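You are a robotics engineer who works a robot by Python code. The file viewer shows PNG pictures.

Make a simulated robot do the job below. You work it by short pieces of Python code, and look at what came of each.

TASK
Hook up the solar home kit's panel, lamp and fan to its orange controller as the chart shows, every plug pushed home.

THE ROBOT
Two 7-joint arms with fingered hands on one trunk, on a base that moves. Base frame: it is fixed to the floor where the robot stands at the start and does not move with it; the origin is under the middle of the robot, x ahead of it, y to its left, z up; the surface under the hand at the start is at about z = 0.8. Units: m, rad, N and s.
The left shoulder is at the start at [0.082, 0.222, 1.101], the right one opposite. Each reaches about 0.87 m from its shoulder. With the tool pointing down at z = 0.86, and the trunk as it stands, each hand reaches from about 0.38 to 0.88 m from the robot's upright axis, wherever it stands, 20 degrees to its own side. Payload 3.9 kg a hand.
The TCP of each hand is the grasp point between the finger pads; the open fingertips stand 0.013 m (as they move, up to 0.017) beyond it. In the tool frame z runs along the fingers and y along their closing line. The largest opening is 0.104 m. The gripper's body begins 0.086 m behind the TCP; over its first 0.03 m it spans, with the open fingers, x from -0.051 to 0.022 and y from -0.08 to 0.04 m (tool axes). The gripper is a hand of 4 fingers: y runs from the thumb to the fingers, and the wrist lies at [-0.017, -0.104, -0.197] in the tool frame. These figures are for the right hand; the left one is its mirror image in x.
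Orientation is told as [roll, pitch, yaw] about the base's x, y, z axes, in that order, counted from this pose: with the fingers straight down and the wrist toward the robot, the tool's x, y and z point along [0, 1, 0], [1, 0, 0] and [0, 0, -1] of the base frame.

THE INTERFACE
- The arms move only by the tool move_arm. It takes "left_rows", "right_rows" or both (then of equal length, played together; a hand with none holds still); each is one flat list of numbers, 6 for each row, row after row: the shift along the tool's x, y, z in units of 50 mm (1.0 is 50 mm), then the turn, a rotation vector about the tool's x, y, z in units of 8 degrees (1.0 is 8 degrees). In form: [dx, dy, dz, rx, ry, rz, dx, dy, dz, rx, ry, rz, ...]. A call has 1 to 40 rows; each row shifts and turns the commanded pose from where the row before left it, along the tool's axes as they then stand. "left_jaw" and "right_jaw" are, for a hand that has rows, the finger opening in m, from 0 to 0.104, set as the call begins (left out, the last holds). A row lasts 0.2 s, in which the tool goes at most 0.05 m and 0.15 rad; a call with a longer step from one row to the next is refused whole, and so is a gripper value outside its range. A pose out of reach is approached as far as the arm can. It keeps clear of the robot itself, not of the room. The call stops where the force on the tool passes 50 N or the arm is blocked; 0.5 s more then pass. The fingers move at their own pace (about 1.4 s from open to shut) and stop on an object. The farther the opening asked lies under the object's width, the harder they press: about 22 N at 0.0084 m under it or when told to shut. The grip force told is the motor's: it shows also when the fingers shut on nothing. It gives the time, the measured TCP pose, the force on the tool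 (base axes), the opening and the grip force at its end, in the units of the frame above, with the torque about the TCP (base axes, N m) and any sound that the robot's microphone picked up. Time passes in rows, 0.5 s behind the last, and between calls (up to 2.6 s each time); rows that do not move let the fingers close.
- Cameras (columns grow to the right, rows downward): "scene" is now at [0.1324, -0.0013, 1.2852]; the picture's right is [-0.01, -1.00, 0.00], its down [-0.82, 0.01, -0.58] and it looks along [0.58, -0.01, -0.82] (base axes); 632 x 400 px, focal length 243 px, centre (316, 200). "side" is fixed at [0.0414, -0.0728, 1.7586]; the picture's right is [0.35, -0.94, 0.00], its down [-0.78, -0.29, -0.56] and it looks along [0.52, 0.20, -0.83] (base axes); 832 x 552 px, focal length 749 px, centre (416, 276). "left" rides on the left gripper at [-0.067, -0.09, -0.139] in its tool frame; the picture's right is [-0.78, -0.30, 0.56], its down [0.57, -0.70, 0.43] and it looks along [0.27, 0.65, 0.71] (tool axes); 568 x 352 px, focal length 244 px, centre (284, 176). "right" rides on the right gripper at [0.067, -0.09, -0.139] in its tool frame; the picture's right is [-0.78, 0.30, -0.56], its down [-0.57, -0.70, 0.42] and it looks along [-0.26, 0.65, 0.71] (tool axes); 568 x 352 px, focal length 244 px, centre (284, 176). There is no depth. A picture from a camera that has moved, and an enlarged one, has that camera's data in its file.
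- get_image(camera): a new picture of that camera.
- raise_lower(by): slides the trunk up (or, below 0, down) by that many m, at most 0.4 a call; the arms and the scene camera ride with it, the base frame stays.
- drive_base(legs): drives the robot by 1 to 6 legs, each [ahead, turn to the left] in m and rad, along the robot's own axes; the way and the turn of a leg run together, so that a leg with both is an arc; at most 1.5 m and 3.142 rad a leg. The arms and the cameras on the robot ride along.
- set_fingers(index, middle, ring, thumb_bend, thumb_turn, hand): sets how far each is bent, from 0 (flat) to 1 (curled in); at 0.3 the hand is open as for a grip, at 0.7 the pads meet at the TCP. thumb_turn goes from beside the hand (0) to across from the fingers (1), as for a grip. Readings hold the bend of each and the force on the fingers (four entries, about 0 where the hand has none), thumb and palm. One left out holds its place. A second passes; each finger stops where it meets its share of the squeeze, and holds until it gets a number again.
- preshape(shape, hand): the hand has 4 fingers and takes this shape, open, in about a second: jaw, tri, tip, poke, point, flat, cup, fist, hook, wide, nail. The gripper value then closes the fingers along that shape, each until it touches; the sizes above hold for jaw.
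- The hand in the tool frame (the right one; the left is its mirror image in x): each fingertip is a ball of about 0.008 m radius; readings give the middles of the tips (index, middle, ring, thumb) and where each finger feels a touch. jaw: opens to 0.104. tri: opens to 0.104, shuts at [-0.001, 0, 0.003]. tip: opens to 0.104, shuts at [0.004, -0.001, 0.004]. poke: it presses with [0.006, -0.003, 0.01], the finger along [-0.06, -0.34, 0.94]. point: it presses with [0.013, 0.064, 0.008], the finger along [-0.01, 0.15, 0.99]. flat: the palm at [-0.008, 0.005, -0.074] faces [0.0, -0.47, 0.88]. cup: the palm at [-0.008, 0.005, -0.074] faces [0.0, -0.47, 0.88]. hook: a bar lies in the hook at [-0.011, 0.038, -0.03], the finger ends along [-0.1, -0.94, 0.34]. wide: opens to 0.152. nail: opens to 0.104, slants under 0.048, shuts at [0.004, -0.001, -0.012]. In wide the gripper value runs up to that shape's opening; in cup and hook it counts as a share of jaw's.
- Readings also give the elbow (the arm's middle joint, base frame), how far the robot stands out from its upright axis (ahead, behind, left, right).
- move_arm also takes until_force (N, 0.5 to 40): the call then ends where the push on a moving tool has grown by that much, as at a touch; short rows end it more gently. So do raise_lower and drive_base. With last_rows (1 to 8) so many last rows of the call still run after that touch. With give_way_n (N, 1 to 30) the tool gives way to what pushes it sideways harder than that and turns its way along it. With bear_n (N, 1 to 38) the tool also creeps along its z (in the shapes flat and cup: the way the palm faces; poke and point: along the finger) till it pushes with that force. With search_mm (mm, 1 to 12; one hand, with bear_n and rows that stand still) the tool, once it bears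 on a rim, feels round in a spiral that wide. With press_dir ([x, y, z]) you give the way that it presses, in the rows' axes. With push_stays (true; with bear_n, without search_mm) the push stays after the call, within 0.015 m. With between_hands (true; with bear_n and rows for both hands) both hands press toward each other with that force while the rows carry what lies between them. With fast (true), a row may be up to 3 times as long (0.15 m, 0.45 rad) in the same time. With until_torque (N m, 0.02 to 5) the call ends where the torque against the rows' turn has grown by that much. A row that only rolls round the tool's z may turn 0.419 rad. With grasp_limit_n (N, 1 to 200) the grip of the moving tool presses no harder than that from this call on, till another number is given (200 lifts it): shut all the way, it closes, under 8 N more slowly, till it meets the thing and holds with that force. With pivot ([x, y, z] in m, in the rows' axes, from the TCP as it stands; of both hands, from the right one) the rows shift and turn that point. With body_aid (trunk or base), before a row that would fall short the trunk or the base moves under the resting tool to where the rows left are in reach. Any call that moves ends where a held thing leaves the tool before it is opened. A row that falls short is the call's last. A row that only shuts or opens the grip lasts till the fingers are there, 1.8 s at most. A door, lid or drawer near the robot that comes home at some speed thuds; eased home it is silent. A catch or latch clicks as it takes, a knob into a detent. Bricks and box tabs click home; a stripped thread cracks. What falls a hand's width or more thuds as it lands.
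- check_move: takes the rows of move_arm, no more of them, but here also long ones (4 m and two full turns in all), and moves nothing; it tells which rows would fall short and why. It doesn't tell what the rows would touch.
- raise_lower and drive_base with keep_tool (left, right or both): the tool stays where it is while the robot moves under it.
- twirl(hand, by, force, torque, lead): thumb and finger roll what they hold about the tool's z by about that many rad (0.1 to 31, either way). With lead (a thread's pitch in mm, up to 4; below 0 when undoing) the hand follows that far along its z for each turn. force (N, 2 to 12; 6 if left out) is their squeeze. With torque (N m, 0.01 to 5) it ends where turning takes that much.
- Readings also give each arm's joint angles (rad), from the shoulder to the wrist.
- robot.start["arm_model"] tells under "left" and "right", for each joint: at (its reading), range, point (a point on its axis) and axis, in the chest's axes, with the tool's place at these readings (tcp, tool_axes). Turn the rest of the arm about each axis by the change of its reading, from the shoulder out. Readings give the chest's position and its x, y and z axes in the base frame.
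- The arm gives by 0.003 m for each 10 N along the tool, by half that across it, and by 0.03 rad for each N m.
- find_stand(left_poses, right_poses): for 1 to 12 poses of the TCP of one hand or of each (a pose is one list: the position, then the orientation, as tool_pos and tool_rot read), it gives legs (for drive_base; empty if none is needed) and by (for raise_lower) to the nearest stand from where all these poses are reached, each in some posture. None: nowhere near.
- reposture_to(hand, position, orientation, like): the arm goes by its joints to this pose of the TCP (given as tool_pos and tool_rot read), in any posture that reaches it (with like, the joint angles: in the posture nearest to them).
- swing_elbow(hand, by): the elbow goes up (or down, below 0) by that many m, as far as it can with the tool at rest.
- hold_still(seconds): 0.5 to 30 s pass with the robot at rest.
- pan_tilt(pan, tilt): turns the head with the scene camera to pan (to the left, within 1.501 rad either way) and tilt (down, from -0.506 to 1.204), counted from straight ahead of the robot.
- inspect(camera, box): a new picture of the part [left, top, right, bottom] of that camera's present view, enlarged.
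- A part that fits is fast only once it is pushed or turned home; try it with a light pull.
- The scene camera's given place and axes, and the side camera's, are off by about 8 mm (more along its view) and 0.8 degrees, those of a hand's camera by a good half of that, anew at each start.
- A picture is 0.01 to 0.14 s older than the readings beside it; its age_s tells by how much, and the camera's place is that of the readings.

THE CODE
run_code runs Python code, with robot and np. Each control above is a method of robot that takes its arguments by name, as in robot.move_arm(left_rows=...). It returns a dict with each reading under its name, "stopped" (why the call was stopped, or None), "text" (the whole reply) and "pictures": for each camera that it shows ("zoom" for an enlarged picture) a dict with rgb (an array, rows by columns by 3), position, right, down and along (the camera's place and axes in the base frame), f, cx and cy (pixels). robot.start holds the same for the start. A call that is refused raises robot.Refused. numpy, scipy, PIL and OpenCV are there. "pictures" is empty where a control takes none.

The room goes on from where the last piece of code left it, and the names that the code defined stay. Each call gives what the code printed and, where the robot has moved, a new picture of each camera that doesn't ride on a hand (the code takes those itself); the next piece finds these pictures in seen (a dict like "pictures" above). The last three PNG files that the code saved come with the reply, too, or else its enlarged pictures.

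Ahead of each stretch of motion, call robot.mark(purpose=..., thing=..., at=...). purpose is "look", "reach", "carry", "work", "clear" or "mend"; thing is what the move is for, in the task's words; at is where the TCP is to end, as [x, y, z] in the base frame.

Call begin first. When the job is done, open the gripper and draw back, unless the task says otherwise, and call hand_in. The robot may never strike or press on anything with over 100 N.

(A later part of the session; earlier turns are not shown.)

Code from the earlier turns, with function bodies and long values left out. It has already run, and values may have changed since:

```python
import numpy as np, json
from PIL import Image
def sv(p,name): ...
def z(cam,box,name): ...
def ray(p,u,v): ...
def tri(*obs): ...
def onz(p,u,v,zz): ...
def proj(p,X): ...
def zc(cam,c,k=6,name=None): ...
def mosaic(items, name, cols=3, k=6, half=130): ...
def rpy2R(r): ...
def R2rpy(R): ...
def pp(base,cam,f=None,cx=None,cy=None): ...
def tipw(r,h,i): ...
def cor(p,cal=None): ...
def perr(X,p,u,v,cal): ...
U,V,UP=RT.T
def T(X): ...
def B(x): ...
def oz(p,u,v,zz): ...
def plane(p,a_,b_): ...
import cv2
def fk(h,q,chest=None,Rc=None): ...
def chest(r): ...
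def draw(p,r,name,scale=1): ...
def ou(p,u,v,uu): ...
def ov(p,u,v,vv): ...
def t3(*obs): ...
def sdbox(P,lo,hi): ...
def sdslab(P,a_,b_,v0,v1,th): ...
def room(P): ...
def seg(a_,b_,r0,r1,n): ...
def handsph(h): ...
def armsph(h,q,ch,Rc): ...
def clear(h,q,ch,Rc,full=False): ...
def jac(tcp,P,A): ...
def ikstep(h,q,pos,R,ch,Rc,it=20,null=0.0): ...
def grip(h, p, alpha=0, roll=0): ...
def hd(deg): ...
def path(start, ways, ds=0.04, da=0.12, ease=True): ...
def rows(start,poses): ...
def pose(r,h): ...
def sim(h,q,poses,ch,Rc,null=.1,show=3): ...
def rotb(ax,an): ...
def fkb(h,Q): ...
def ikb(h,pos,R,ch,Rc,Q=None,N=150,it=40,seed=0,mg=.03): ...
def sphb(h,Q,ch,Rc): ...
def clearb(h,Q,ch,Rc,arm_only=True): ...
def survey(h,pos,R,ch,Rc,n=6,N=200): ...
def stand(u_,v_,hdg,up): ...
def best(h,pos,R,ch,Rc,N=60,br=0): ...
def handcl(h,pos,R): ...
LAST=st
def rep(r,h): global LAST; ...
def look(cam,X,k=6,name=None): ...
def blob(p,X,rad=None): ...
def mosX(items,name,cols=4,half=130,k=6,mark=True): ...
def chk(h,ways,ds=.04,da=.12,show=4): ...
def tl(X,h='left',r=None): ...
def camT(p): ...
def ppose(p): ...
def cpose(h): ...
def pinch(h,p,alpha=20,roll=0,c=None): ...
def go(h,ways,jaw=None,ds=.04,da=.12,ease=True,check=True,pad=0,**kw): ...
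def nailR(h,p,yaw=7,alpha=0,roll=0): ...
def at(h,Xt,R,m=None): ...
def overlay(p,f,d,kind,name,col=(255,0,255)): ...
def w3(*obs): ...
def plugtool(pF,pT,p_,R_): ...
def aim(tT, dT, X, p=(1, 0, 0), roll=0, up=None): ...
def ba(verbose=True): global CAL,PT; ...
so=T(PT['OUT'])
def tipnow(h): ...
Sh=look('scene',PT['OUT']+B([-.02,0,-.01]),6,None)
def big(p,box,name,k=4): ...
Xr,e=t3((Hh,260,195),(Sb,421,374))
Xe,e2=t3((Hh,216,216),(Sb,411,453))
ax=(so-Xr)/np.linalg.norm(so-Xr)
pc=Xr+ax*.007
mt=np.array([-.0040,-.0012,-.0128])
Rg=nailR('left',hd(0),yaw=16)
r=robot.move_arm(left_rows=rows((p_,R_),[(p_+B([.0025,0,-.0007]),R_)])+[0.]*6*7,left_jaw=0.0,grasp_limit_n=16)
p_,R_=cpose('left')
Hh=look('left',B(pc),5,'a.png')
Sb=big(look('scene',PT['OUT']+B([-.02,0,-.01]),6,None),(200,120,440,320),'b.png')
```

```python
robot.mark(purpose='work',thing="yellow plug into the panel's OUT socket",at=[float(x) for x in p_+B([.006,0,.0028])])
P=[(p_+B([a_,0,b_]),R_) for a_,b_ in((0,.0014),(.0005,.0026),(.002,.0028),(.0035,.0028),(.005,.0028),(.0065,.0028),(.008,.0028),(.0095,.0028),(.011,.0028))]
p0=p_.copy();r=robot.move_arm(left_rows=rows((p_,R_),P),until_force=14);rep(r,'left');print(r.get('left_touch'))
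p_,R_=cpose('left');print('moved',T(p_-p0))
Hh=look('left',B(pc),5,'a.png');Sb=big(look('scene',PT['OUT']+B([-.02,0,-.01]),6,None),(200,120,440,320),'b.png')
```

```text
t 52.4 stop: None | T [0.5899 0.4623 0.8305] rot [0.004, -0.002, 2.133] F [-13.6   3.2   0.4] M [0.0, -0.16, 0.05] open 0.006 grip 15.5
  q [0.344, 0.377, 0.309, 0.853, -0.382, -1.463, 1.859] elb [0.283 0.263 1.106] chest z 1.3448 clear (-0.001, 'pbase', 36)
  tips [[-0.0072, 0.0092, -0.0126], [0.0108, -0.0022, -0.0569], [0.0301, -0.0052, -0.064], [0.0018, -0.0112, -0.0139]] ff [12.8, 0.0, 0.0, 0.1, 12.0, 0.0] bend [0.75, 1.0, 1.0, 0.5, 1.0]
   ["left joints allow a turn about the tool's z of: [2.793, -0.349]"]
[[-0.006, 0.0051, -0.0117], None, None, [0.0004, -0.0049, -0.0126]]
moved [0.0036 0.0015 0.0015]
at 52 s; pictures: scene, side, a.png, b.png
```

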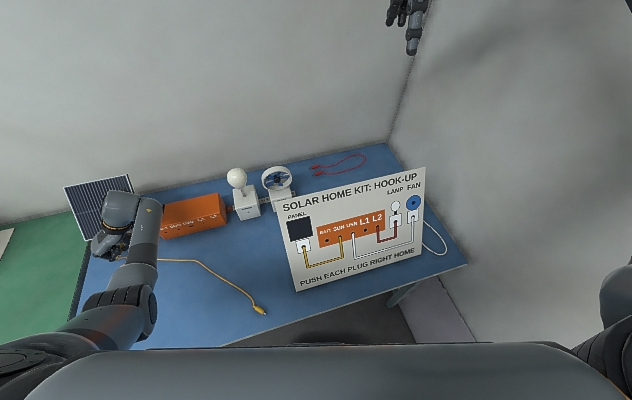

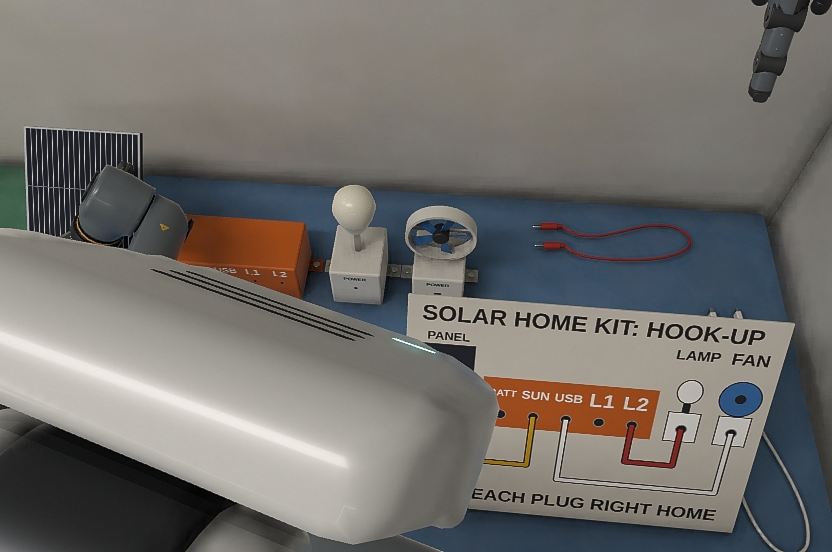

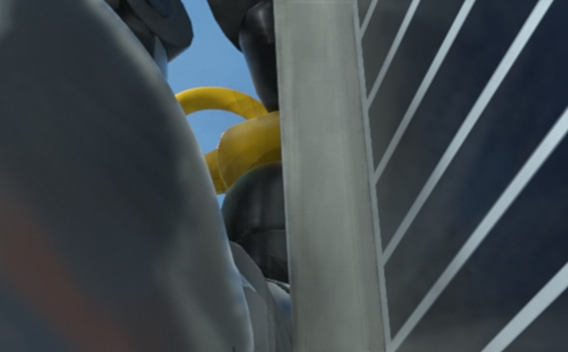

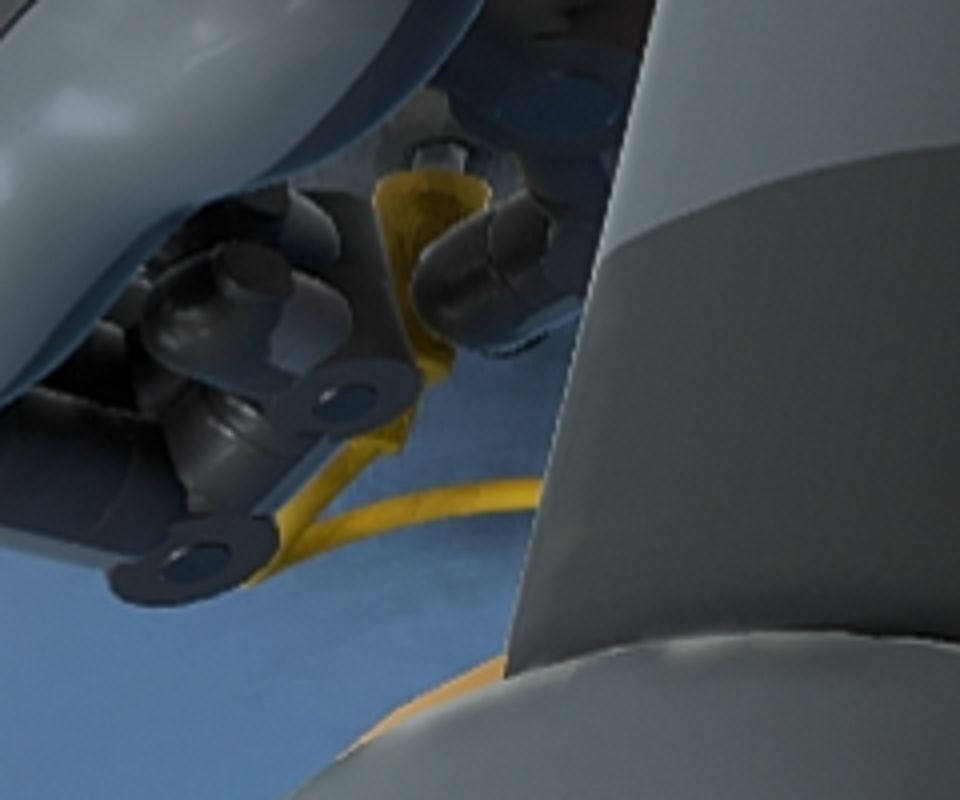

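```python
r=robot.hold_still(seconds=.6);rep(r,'left');print(r.get('left_touch'))
p_,R_=cpose('left');print(T(p_),'moved',T(p_-p0))
for i in(0,3): print('tip',T(p_+R_@np.array(r['left_fingertips'][i]))-so,'touch',T(p_+R_@np.array(r['left_touch'][i]))-so)
Hh=look('left',B(pc),6,None);Sb=big(look('scene',PT['OUT']+B([-.02,0,-.01]),6,None),(200,120,440,320),'b.png')
overlay(Hh,B(so+[-.0055,0,0]),U,'y','a.png');overlay(Sb,B(so+[-.0055,0,0]),U,'y','b.png')
print(proj(cor(Sb),PT['OUT']),r['chest position'],r['chest axes'],r['robot x, y, heading'])
```

```text
t 53.0 stop: None | T [0.5902 0.4617 0.8307] rot [0.004, -0.002, 2.133] F [-12.6   2.1   0.3] M [0.0, -0.12, 0.03] open 0.006 grip 16.4
  q [0.342, 0.375, 0.309, 0.857, -0.382, -1.464, 1.859] elb [0.283 0.263 1.106] chest z 1.3448 clear (-0.002, 'pbase', 36)
  tips [[-0.0072, 0.0092, -0.0126], [0.0108, -0.0022, -0.0569], [0.0303, -0.004, -0.0645], [0.0018, -0.0112, -0.0139]] ff [13.6, 0.1, 0.0, 0.0, 12.4, 0.0] bend [0.75, 1.0, 1.0, 0.5, 1.0]
[[-0.0061, 0.0046, -0.0121], None, None, [-0.0005, -0.0049, -0.0134]]
[0.592  0.4622 0.8315] moved [0.0051 0.     0.0012]
tip [-0.0176  0.0114 -0.0022] touch [-0.0174  0.0067 -0.0027]
tip [-0.0206 -0.0107 -0.0009] touch [-0.0201 -0.004  -0.0014]
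[435.1517 156.8123] [-0.0016, -0.0003, 1.3448] [[1.0, 0.0002, 0.0017], [-0.0002, 1.0, 0.0002], [-0.0017, -0.0002, 1.0]] [-0.0032, 0.0, -0.003]
at 53 s; pictures: scene, side, a.png, b.png
```

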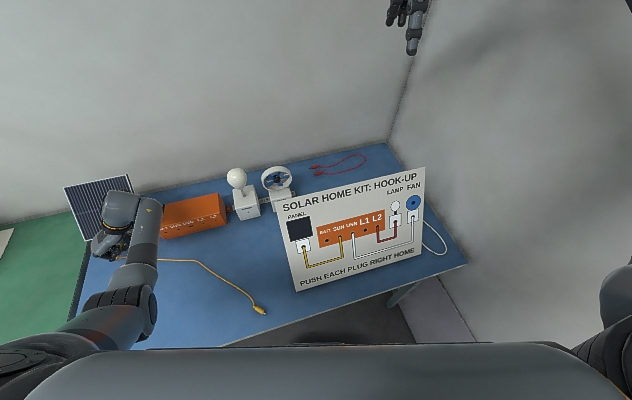

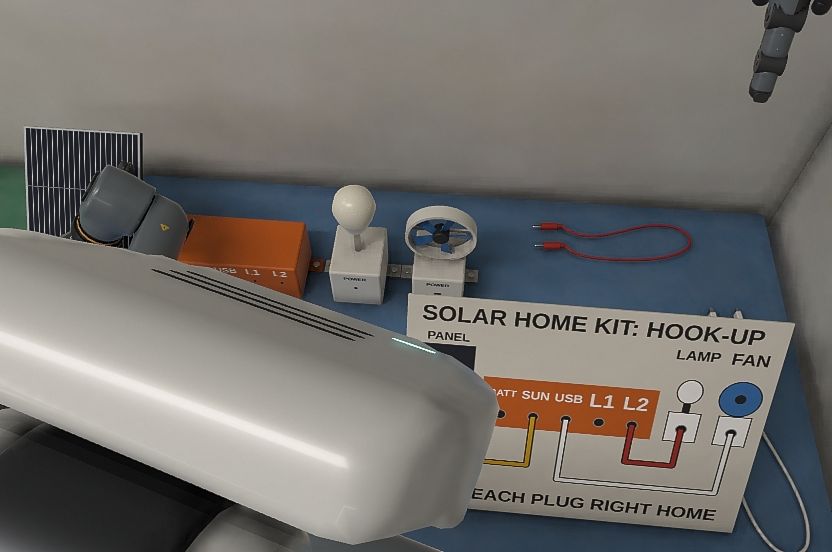

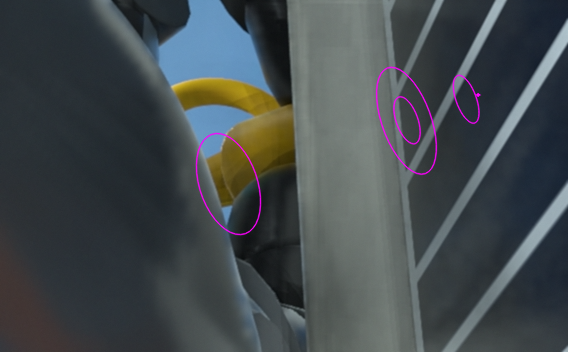

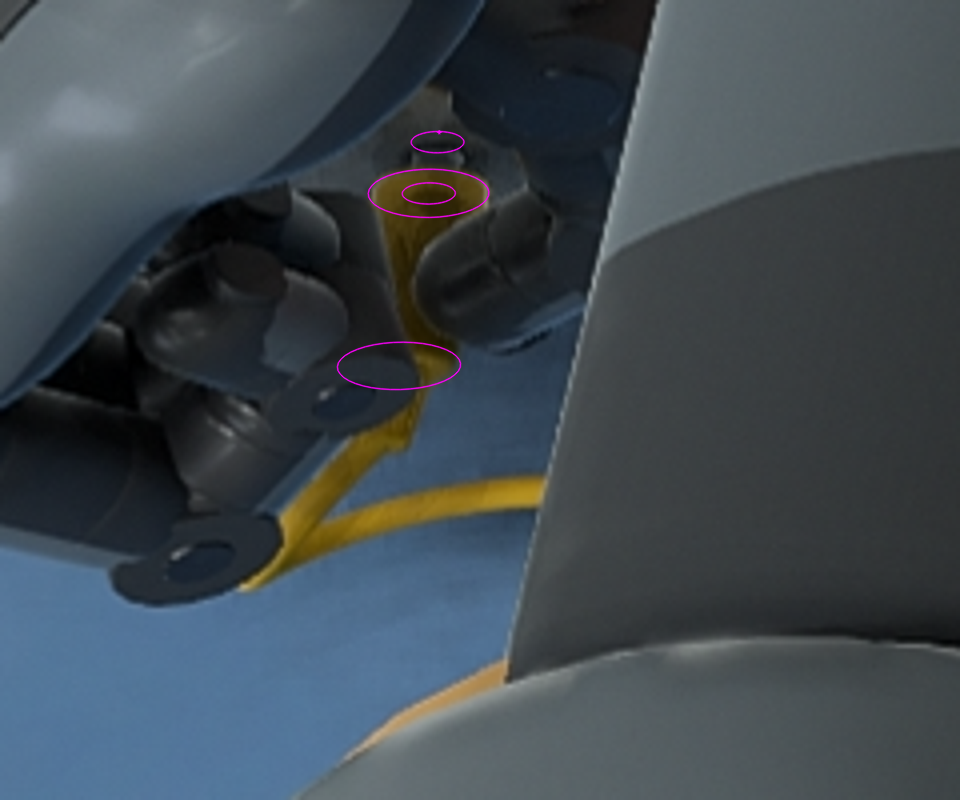

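```python
def nudge(h,steps,pad=2,**kw):
    p_,R_=cpose(h);P=[(p_+B(np.array(s)*1e-3),R_) for s in steps]
    r=robot.move_arm(**{h+'_rows':rows((p_,R_),P)+[0.]*6*pad},**kw);rep(r,h);p2,R2=cpose(h);print('  moved mm',(T(p2-p_)*1e3).round(1));return r
def touches(h,ref):
    p_,R_=cpose(h);tt=LAST.get(h+'_touch')
    if tt:
        X=[T(p_+R_@np.array(t))-ref for t in tt if t is not None];print('  touch mm',[(x*1e3).round(1) for x in X],'mid',(np.mean(X,0)*1e3).round(1))
r=nudge('left',[(0,.4,1),(0,.7,2.0)],pad=3);touches('left',so)
Sb=big(look('scene',PT['OUT']+B([-.02,0,-.01]),6,None),(200,120,440,320),'b.png')
```

```text
t 54.0 stop: None | T [0.591  0.4634 0.832 ] rot [0.002, -0.003, 2.128] F [-11.1   0.1  -0.8] M [0.08, -0.14, 0.0] open 0.0061 grip 16.1
  q [0.339, 0.377, 0.311, 0.864, -0.382, -1.466, 1.852] elb [0.281 0.267 1.107] chest z 1.3448 clear (-0.001, 'pbase', 36)
  tips [[-0.0072, 0.0092, -0.0126], [0.0108, -0.0022, -0.0569], [0.0303, -0.004, -0.0645], [0.0017, -0.0107, -0.0136]] ff [12.8, 0.1, 0.0, 0.0, 14.0, 0.0] bend [0.75, 1.0, 1.0, 0.5, 1.0]
   ["left joints allow a turn about the tool's z of: [2.793, -0.349]"]
  moved mm [0.5 0.3 1.5]
  touch mm [array([-17. ,   7.5,  -1.1]), array([-19.3,  -4.6,  -0.5])] mid [-18.1   1.5  -0.8]
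at 54 s; pictures: scene, side, b.png
```

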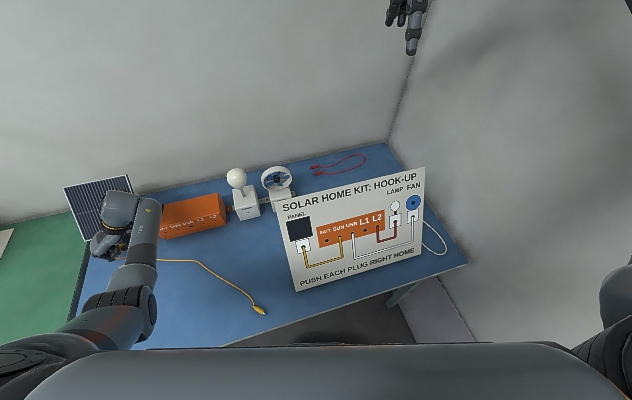

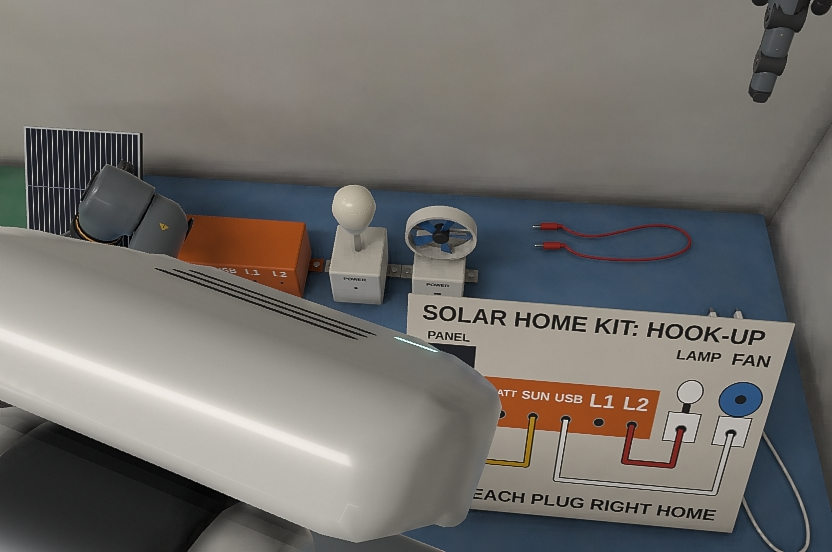

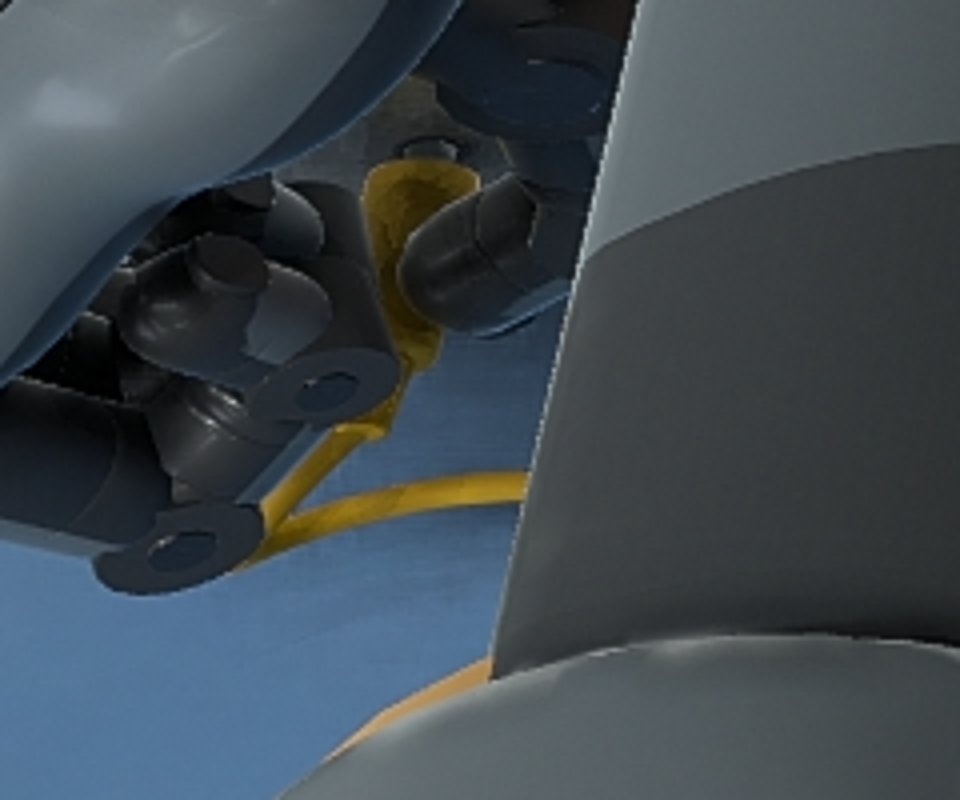

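```python
r=nudge('left',[(1.2*i,0,.15*i) for i in range(1,6)],pad=3,until_force=9);touches('left',so);print(r.get('left_touch'))
Sb=big(look('scene',PT['OUT']+B([-.02,0,-.01]),6,None),(200,120,440,320),'b.png')
Hh=look('left',PT['OUT']+B([-.01,-.02,.02]),2.5,'a.png')
```

```text
t 56.0 stop: None | T [0.5951 0.4624 0.8343] rot [-0.003, -0.002, 2.13] F [-16.    0.    1.4] M [0.04, -0.32, -0.1] open 0.0057 grip 15.8
  q [0.354, 0.384, 0.309, 0.845, -0.38, -1.457, 1.854] elb [0.287 0.264 1.11 ] chest z 1.3457 clear (-0.002, 'pbase', 36)
  tips [[-0.0072, 0.0092, -0.0126], [0.0108, -0.0022, -0.0569], [0.0303, -0.004, -0.0645], [0.0017, -0.0107, -0.0136]] ff [12.6, 0.0, 0.0, 0.0, 16.7, 0.0] bend [0.75, 1.0, 1.0, 0.5, 1.0]
   ["left joints allow a turn about the tool's z of: [2.793, -0.349]"]
  moved mm [5.2 0.4 4. ]
  touch mm [array([-11.4,   7.1,   1.4]), array([-13.8,  -4.4,   2.7])] mid [-12.6   1.4   2. ]
[[-0.0063, 0.0043, -0.0106], None, None, [-0.0009, -0.0061, -0.012]]
at 56 s; pictures: scene, side, b.png, a.png
```

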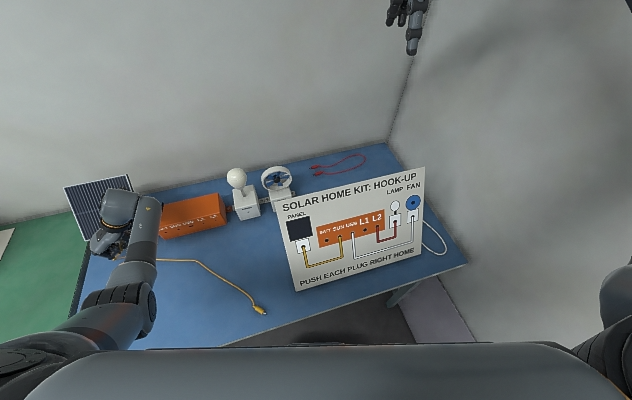

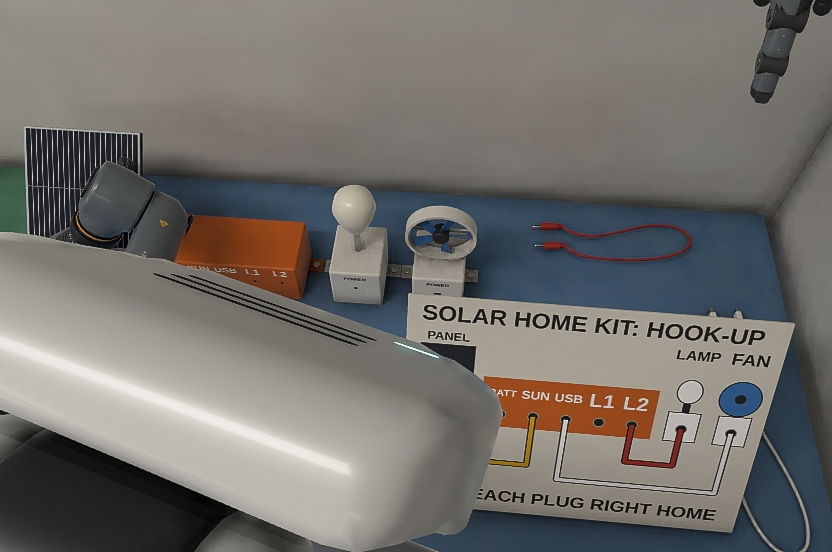

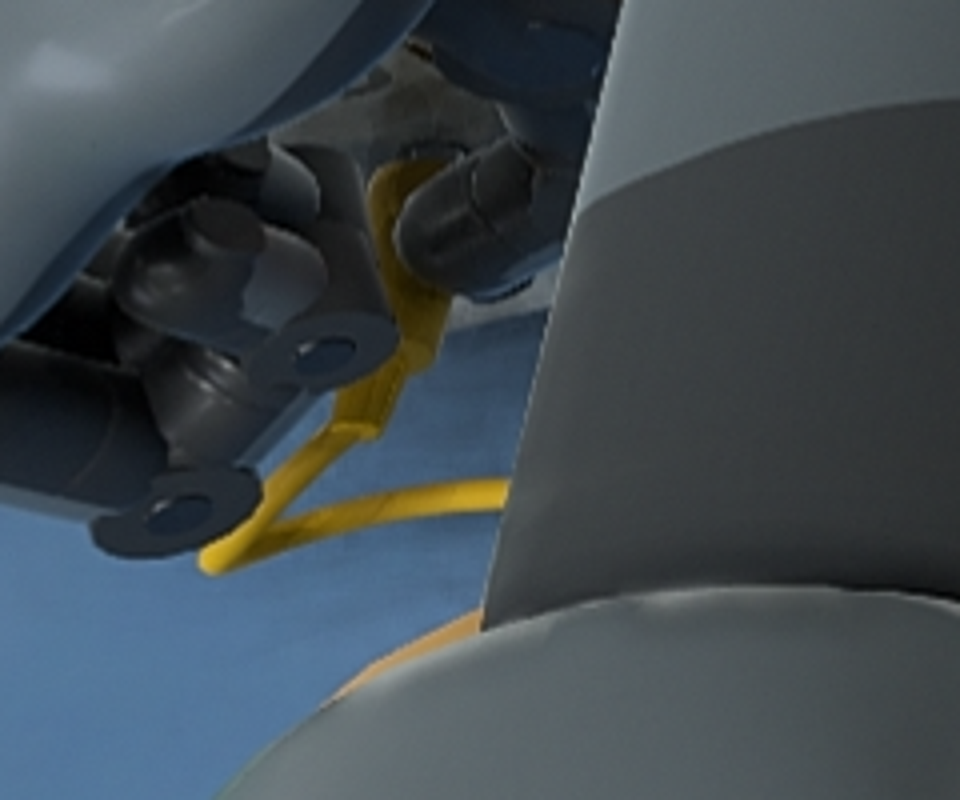

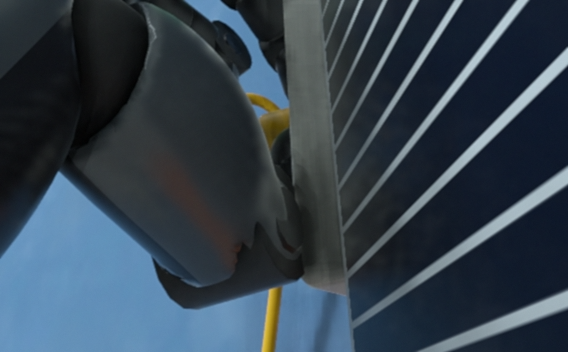

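```python
mt=np.array([-.0036,-.0012,-.013]);Rg=nailR('left',hd(0),yaw=24,alpha=20)
pc=so+[-.038,.0012,-.0012]
robot.mark(purpose='mend',thing="yellow plug in the panel's OUT socket",at=[float(x) for x in at('left',pc,Rg,mt)])
p_,R_=cpose('left')
r=robot.move_arm(left_rows=rows((p_,R_),[(p_+B([-.003,0,0]),R_),(p_+B([-.006,0,-.001]),R_)])+[0.]*12,left_jaw=.022);rep(r,'left')
r=go('left',[(at('left',pc,Rg,mt),Rg)],ds=.008,da=.08,pad=2)
p_,R_=cpose('left');print('pinch now',(T(p_+R_@mt)-so)*1e3)
Sb=big(look('scene',PT['OUT']+B([-.02,0,-.01]),6,None),(200,120,440,320),'b.png')
Hh=look('left',PT['OUT']+B([-.025,0,0]),5,'a.png');print(proj(cor(Hh),PT['OUT']),proj(cor(Sb),PT['OUT']))
```

```text
t 57.4 stop: None | T [0.5945 0.4629 0.8333] rot [-0.006, 0.001, 2.12] F [-4.1 -0.1  1.6] M [-0.01, -0.22, -0.18] open 0.0258 grip 0.0
  q [0.337, 0.377, 0.314, 0.876, -0.38, -1.463, 1.845] elb [0.281 0.264 1.106] chest z 1.3476 clear (0.001, 'pbase', 36)
  tips [[-0.0088, 0.0175, -0.0117], [0.0116, -0.003, -0.0495], [0.0304, -0.0066, -0.0576], [-0.0008, -0.0227, -0.0131]] ff [0.0, 0.0, 0.1, 0.0, 4.1, 0.1] bend [0.72, 0.95, 0.97, 0.5, 1.0]
   ["left joints allow a turn about the tool's z of: [2.793, -0.349]"]
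sim q [ 0.13  0.22  0.44  1.2  -0.44 -1.3   2.05] worst (0.002, 'pbase', 36, 0) rows 7
t 59.3 stop: None | T [0.5776 0.4624 0.8306] rot [-0.319, 0.138, 2.251] F [ 0.6 -0.1  0. ] M [0.02, 0.01, -0.07] open 0.0228 grip 0.0
  q [0.122, 0.237, 0.41, 1.21, -0.415, -1.319, 2.065] elb [0.213 0.25  1.075] chest z 1.3461 clear (0.024, 'pbase', 37)
  tips [[-0.0088, 0.0175, -0.0117], [0.0111, -0.0047, -0.0456], [0.0298, -0.0069, -0.0546], [-0.0012, -0.0203, -0.0127]] ff [0.1, 0.1, 0.1, 0.1, 0.1, 0.0] bend [0.72, 0.93, 0.95, 0.5, 1.0]
   ["left joints allow a turn about the tool's z of: [3.491, -1.571]"]
  cpose [0.5802 0.461  0.832 ] off mm [ 3.3 -1.4  0.4] deg [-0.03  0.29  0.11]
pinch now [-34.674   -0.1881  -0.7537]
[466.778  168.4658] [438.7134 153.8474]
at 59 s; pictures: scene, side, b.png, a.png
```

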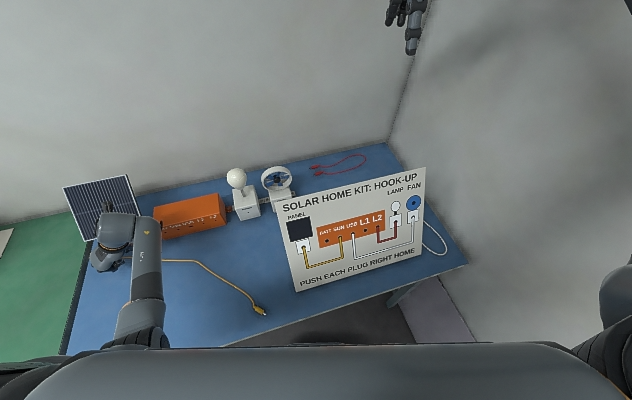

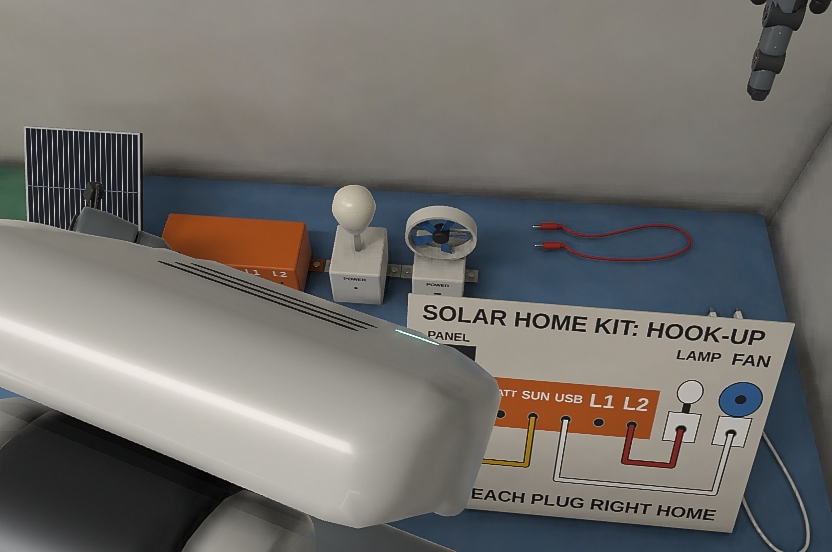

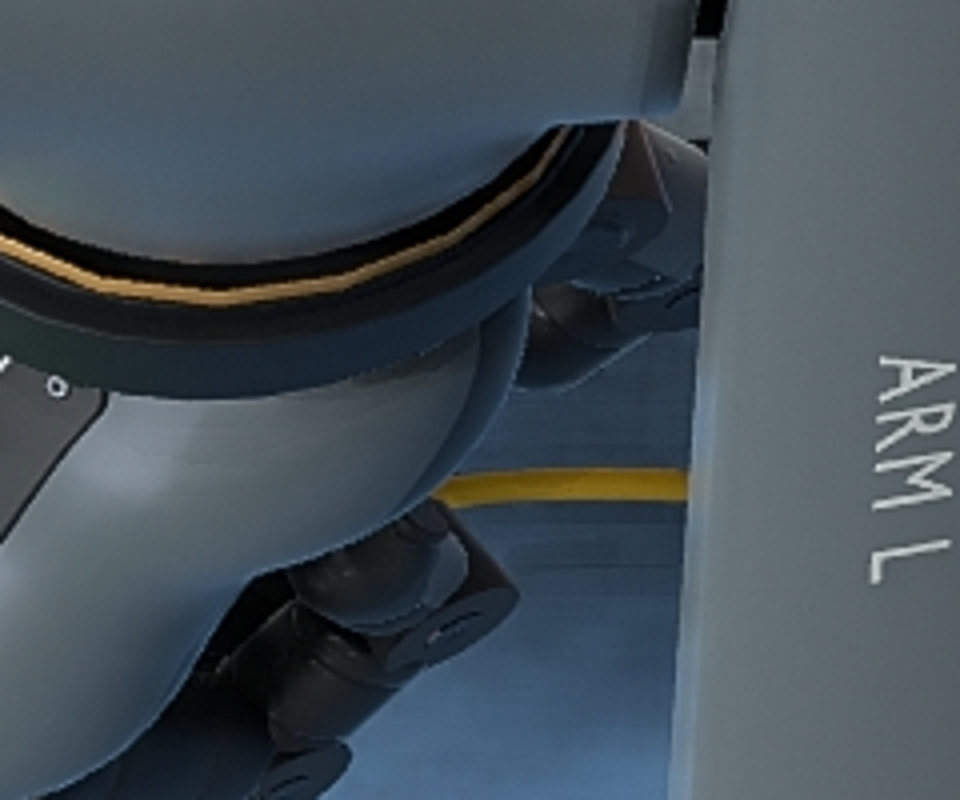

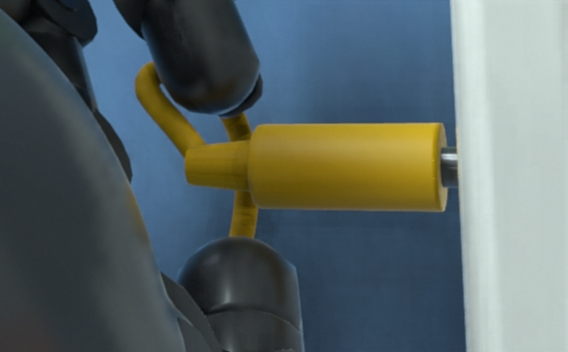

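```python
print([proj(cor(Hh),B(so+[x,0,0])).round(1) for x in(0,-.0033,-.0286,-.0386)],proj(cor(Hh),B(so+[-.035,.001,0])),proj(cor(Hh),B(so+[-.035,0,.001])))
p_,R_=cpose('left')
r=robot.move_arm(left_rows=rows((p_,R_),[(p_+B([-.0015,.0008,.0003]),R_)])+[0.]*6*7,left_jaw=0.0,grasp_limit_n=14);rep(r,'left');touches('left',so);print(r.get('left_touch'))
Hh=look('left',PT['OUT']+B([-.025,0,0]),5,'a.png');print(proj(cor(Hh),PT['OUT']))
```

```text
[array([466.8, 168.5]), array([441.8, 169.6]), array([258.5, 177.9]), array([189.7, 181.1])] [214.6663 173.2849] [212.4294 177.371 ]
t 61.4 stop: None | T [0.5772 0.4628 0.831 ] rot [-0.317, 0.138, 2.25] F [ 0.7 -0.5 -0.1] M [0.01, 0.02, 0.0] open 0.0002 grip 6.3
  q [0.119, 0.236, 0.41, 1.211, -0.415, -1.318, 2.063] elb [0.211 0.253 1.076] chest z 1.3461 clear (0.025, 'pbase', 37)
  tips [[-0.008, 0.0044, -0.0121], [0.0111, -0.0025, -0.0514], [0.0301, -0.0069, -0.0595], [0.0005, -0.0118, -0.0131]] ff [5.5, 0.0, 0.1, 0.0, 6.3, 0.0] bend [0.76, 0.97, 0.99, 0.5, 1.0]
   ["left joints allow a turn about the tool's z of: [3.665, -1.571]"]
  touch mm [array([-31.9,   1. ,  -2.4]), array([-33.7,  -5.9,  -1.2])] mid [-32.8  -2.4  -1.8]
[[-0.007, -0.0015, -0.0106], None, None, [-0.003, -0.0073, -0.0123]]
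[467.0538 167.2819]
at 61 s; pictures: scene, side, a.png
```

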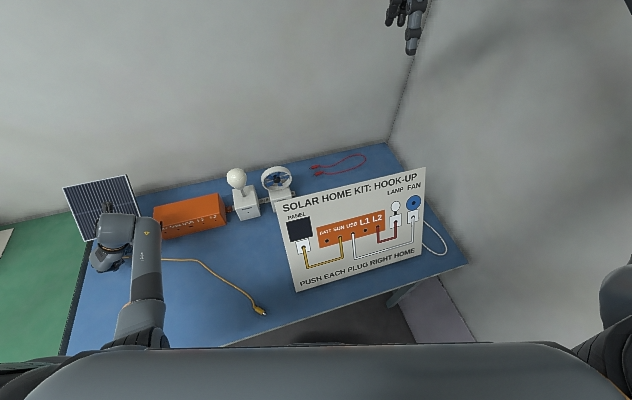

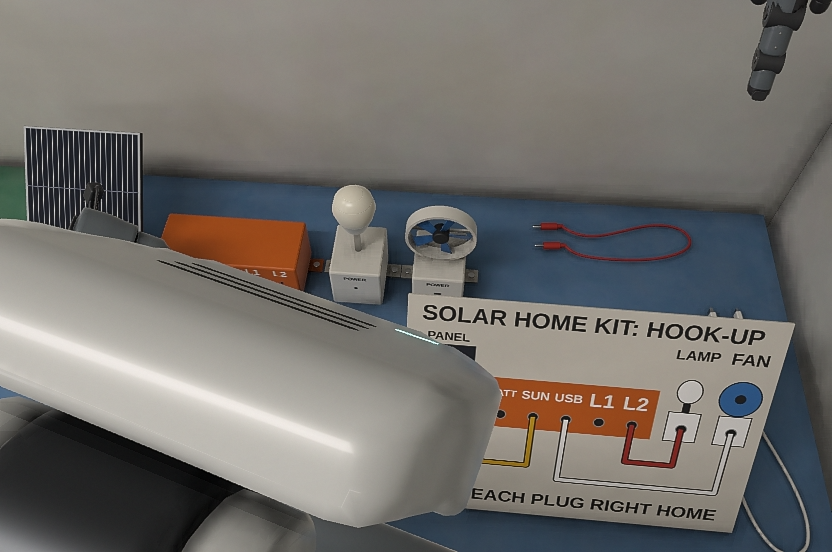

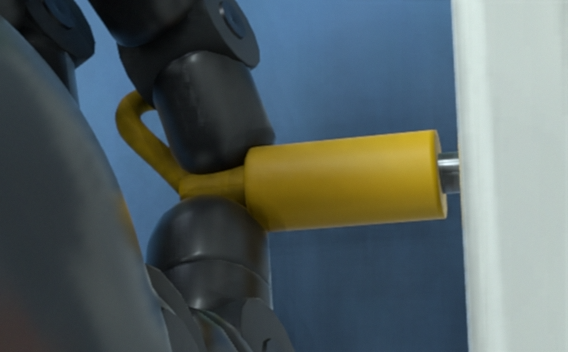

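```python
robot.mark(purpose='work',thing="yellow plug into the panel's OUT socket",at=[float(x) for x in cpose('left')[0]+B([.004,.002,0])])
r=nudge('left',[(0,1,.4),(0,2,.7)]+[(1.5*i,2,.7-.1*i) for i in range(1,9)],pad=2,until_force=20);touches('left',so);print(r.get('left_touch'))
Hh=look('left',PT['OUT']+B([-.025,0,0]),5,'a.png');print(proj(cor(Hh),PT['OUT']))
```

```text
t 63.9 stop: None | T [0.5809 0.4674 0.8285] rot [-0.317, 0.136, 2.259] F [-17.1   2.2  -0.1] M [0.01, -0.19, 0.1] open 0.0001 grip 14.0
  q [0.147, 0.253, 0.414, 1.159, -0.415, -1.307, 2.075] elb [0.222 0.256 1.076] chest z 1.3462 clear (0.022, 'pbase', 37)
  tips [[-0.008, 0.0044, -0.0121], [0.0114, -0.0028, -0.0571], [0.0305, -0.005, -0.0637], [0.0033, -0.01, -0.0137]] ff [19.4, 0.1, 0.0, 0.0, 12.4, 0.0] bend [0.76, 1.0, 1.0, 0.51, 1.0]
   ["left joints allow a turn about the tool's z of: [3.316, -1.396]"]
  moved mm [ 1.8  5.6 -0.4]
  touch mm [array([-30.1,   8.8,  -1.2]), array([-34.8,  -0.4,  -1.4])] mid [-32.5   4.2  -1.3]
[[-0.0083, 0.0003, -0.0121], None, None, [-0.0004, -0.0062, -0.0135]]
[473.936 171.658]
at 64 s; pictures: scene, side, a.png
```

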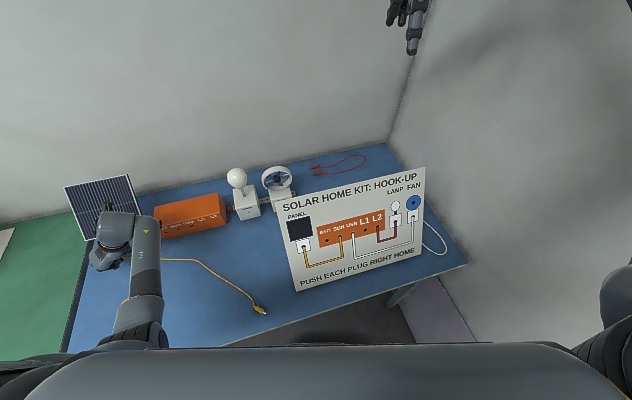

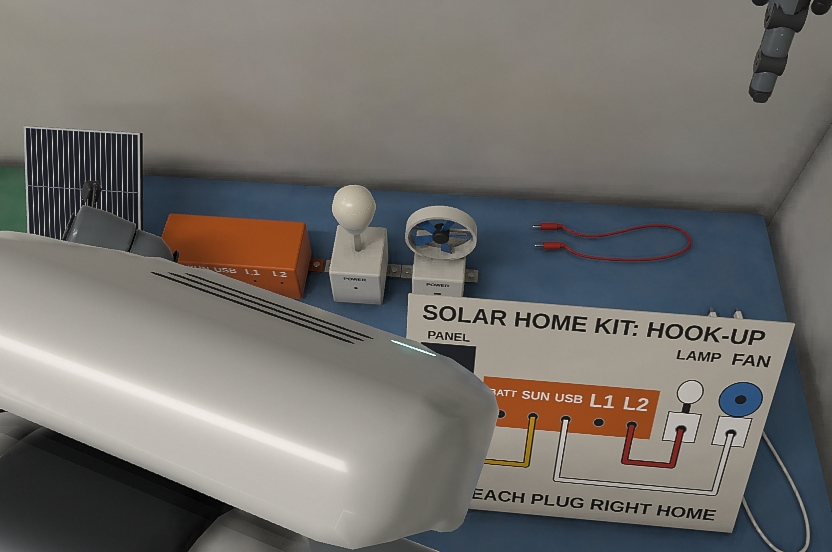

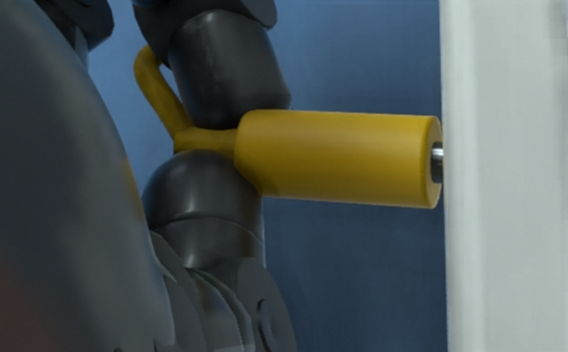

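```python
def gapview(h,sock,name='a.png',k=5,kind='y'):
    Hh=look(h,B(sock+[-.018,0,0]),k,None);im=overlay(Hh,B(sock),U,kind,None,(0,255,0));q=cor(Hh)
    for z_,du in((.879,0),(.881,.002)):
        a_,b_=[tuple(((proj(q,B([sock[0]+du,sock[1]+dv,z_]))-.5)*16).astype(int)) for dv in(-.03,.03)];cv2.line(im,a_,b_,(255,0,0),1,cv2.LINE_AA,4)
    Image.fromarray(im).save(name);return Hh
r=robot.hold_still(seconds=.6);rep(r,'left');touches('left',so)
Hh=gapview('left',so);print(T(ppose(Hh)[0]),T(Hh['position']))
```

```text
t 64.5 stop: None | T [0.5809 0.4673 0.8284] rot [-0.317, 0.136, 2.259] F [-16.    2.5  -0.9] M [0.04, -0.23, 0.07] open 0.0001 grip 13.9
  q [0.145, 0.253, 0.414, 1.161, -0.415, -1.307, 2.075] elb [0.222 0.256 1.076] chest z 1.3462 clear (0.023, 'pbase', 37)
  tips [[-0.008, 0.0044, -0.0121], [0.0114, -0.0028, -0.0571], [0.0305, -0.005, -0.0637], [0.0033, -0.01, -0.0137]] ff [20.0, 0.0, 0.0, 0.1, 12.2, 0.1] bend [0.76, 1.0, 1.0, 0.51, 1.0]
  touch mm [array([-30.3,   8.6,  -1.7]), array([-35.2,   1.5,  -0.8])] mid [-32.7   5.   -1.2]
[0.581  0.4665 0.8311] [0.6269 0.4124 0.9948]
at 65 s; pictures: scene, side, a.png
```

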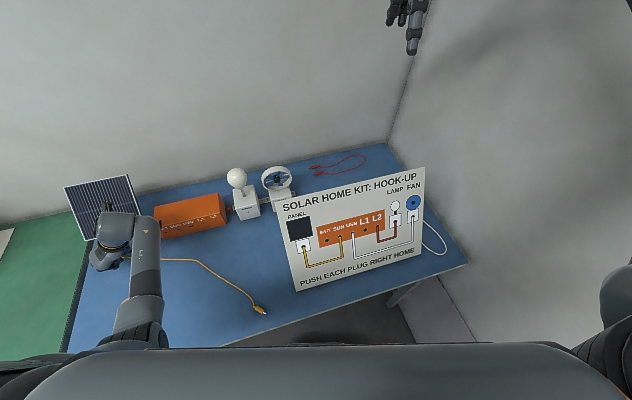

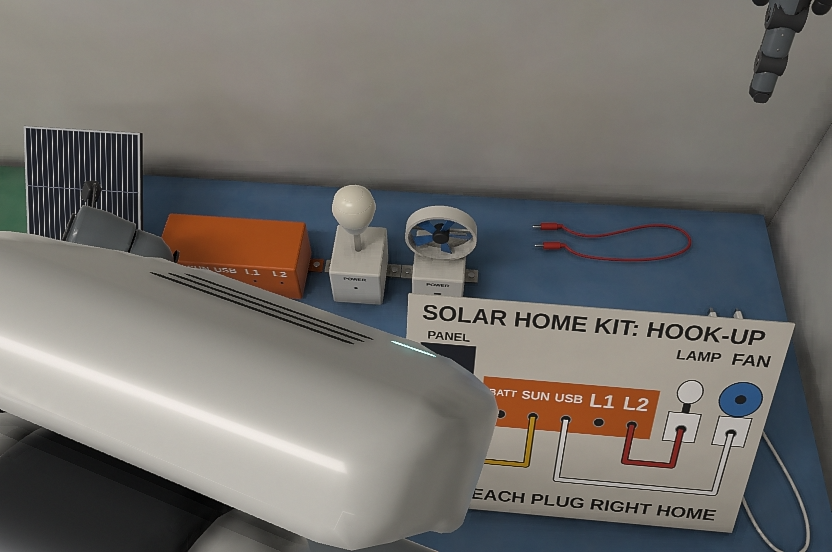

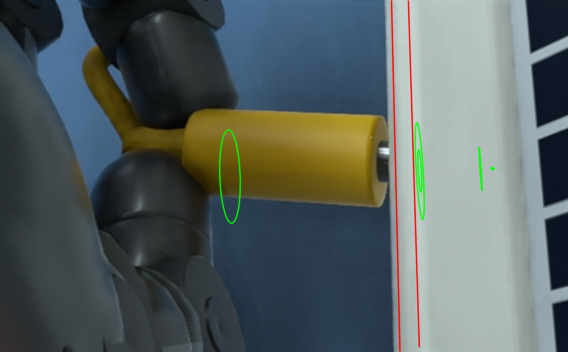

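```python
r=nudge('left',[(0,-1.2,.3),(0,-2.4,.6),(0,-3.6,.8)],pad=3);touches('left',so)
Hh=gapview('left',so)
```

```text
t 65.8 stop: None | T [0.5836 0.4632 0.8294] rot [-0.313, 0.137, 2.257] F [-9.1  3.2 -0.2] M [-0.05, -0.13, 0.15] open 0.0001 grip 14.1
  q [0.148, 0.25, 0.412, 1.164, -0.417, -1.312, 2.075] elb [0.222 0.254 1.075] chest z 1.3463 clear (0.019, 'pbase', 37)
  tips [[-0.008, 0.0044, -0.0121], [0.0114, -0.0028, -0.0571], [0.0305, -0.005, -0.0637], [0.002, -0.0104, -0.0143]] ff [20.2, 0.1, 0.0, 0.1, 11.1, 0.1] bend [0.76, 1.0, 1.0, 0.51, 1.0]
   ["left joints allow a turn about the tool's z of: [3.316, -1.396]", 'heard: snap']
  moved mm [ 3.6 -3.9 -0.2]
  touch mm [array([-26.8,   5.6,  -2.8]), array([-31.1,  -3.1,  -1.1])] mid [-29.    1.3  -1.9]
at 66 s; pictures: scene, side, a.png
```

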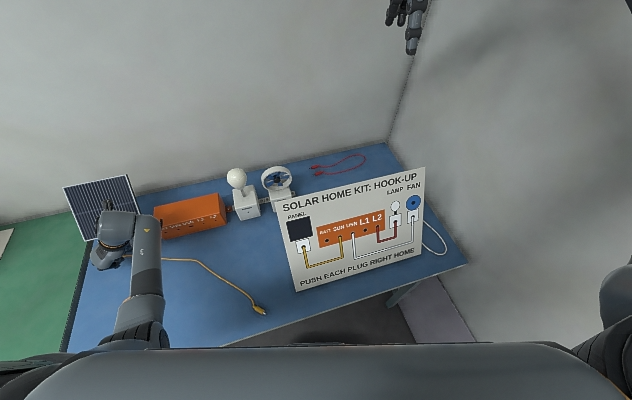

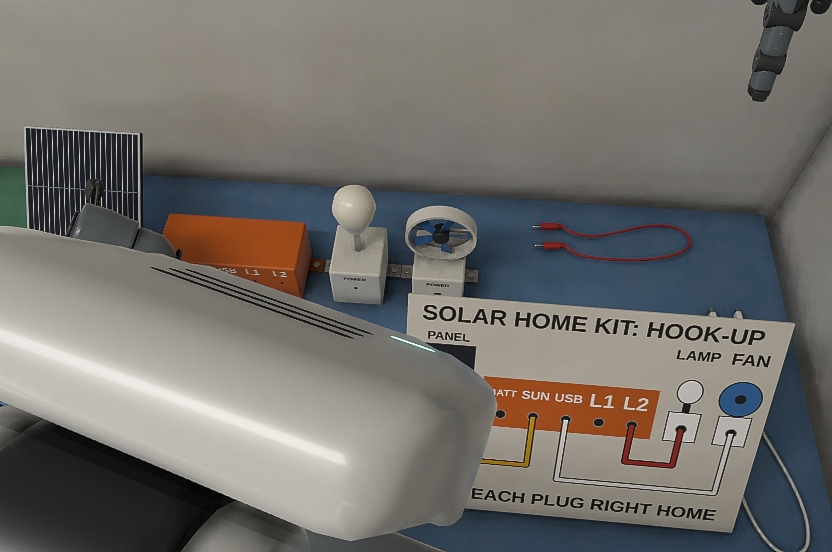

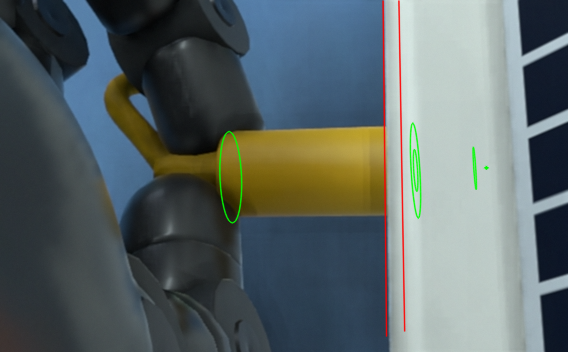

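```python
r=nudge('left',[(-2,.5,0),(-4,1,0),(-6,1.3,0),(-8,1.3,0),(-9.5,1.3,0)],pad=3,until_force=13.5);touches('left',so)
Hh=gapview('left',so)
```

```text
t 67.7 stop: None | T [0.5826 0.4613 0.8312] rot [-0.32, 0.141, 2.251] F [5.3 1.6 0.3] M [-0.02, 0.08, 0.07] open 0.0001 grip 14.3
  q [0.133, 0.239, 0.415, 1.196, -0.419, -1.316, 2.068] elb [0.219 0.251 1.072] chest z 1.3468 clear (0.021, 'pbase', 37)
  tips [[-0.008, 0.0044, -0.0121], [0.0114, -0.0028, -0.0571], [0.0305, -0.005, -0.0637], [0.0009, -0.01, -0.0142]] ff [15.3, 0.1, 0.1, 0.0, 11.8, 0.0] bend [0.76, 1.0, 1.0, 0.51, 1.0]
   ["left joints allow a turn about the tool's z of: [3.491, -1.571]"]
  moved mm [-2.1  0.   0.2]
  touch mm [array([-29.4,   4.4,  -3.4]), array([-32. ,  -2.7,  -1.7])] mid [-30.7   0.8  -2.5]
at 68 s; pictures: scene, side, a.png
```

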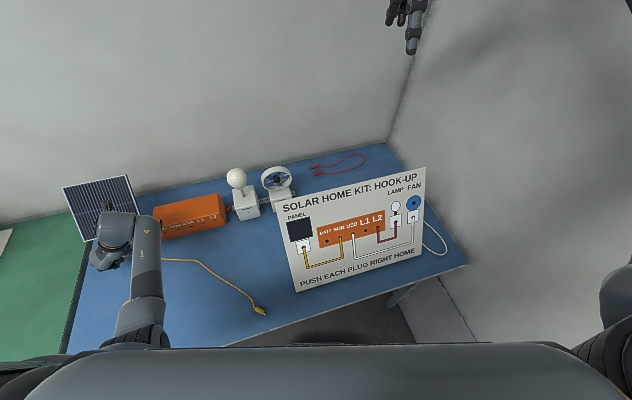

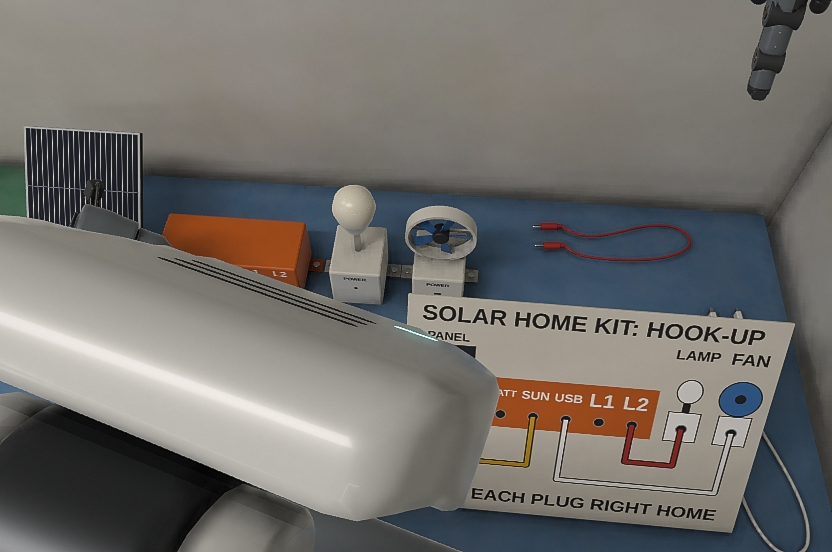

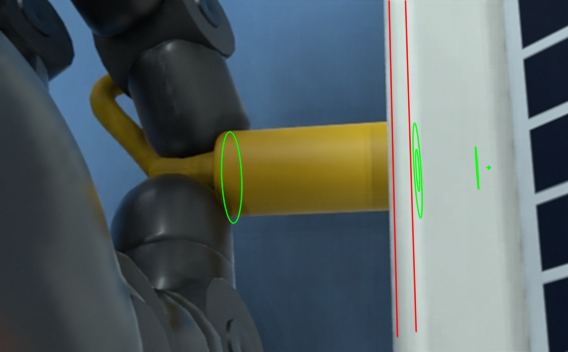

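```python
Y=look('scene',B([.31,.09,.806]),6,'a.png');Yw=look('scene',B([.43,.22,.806]),2.2,'b.png')
```

```text
at 68 s; pictures: a.png, b.png
```

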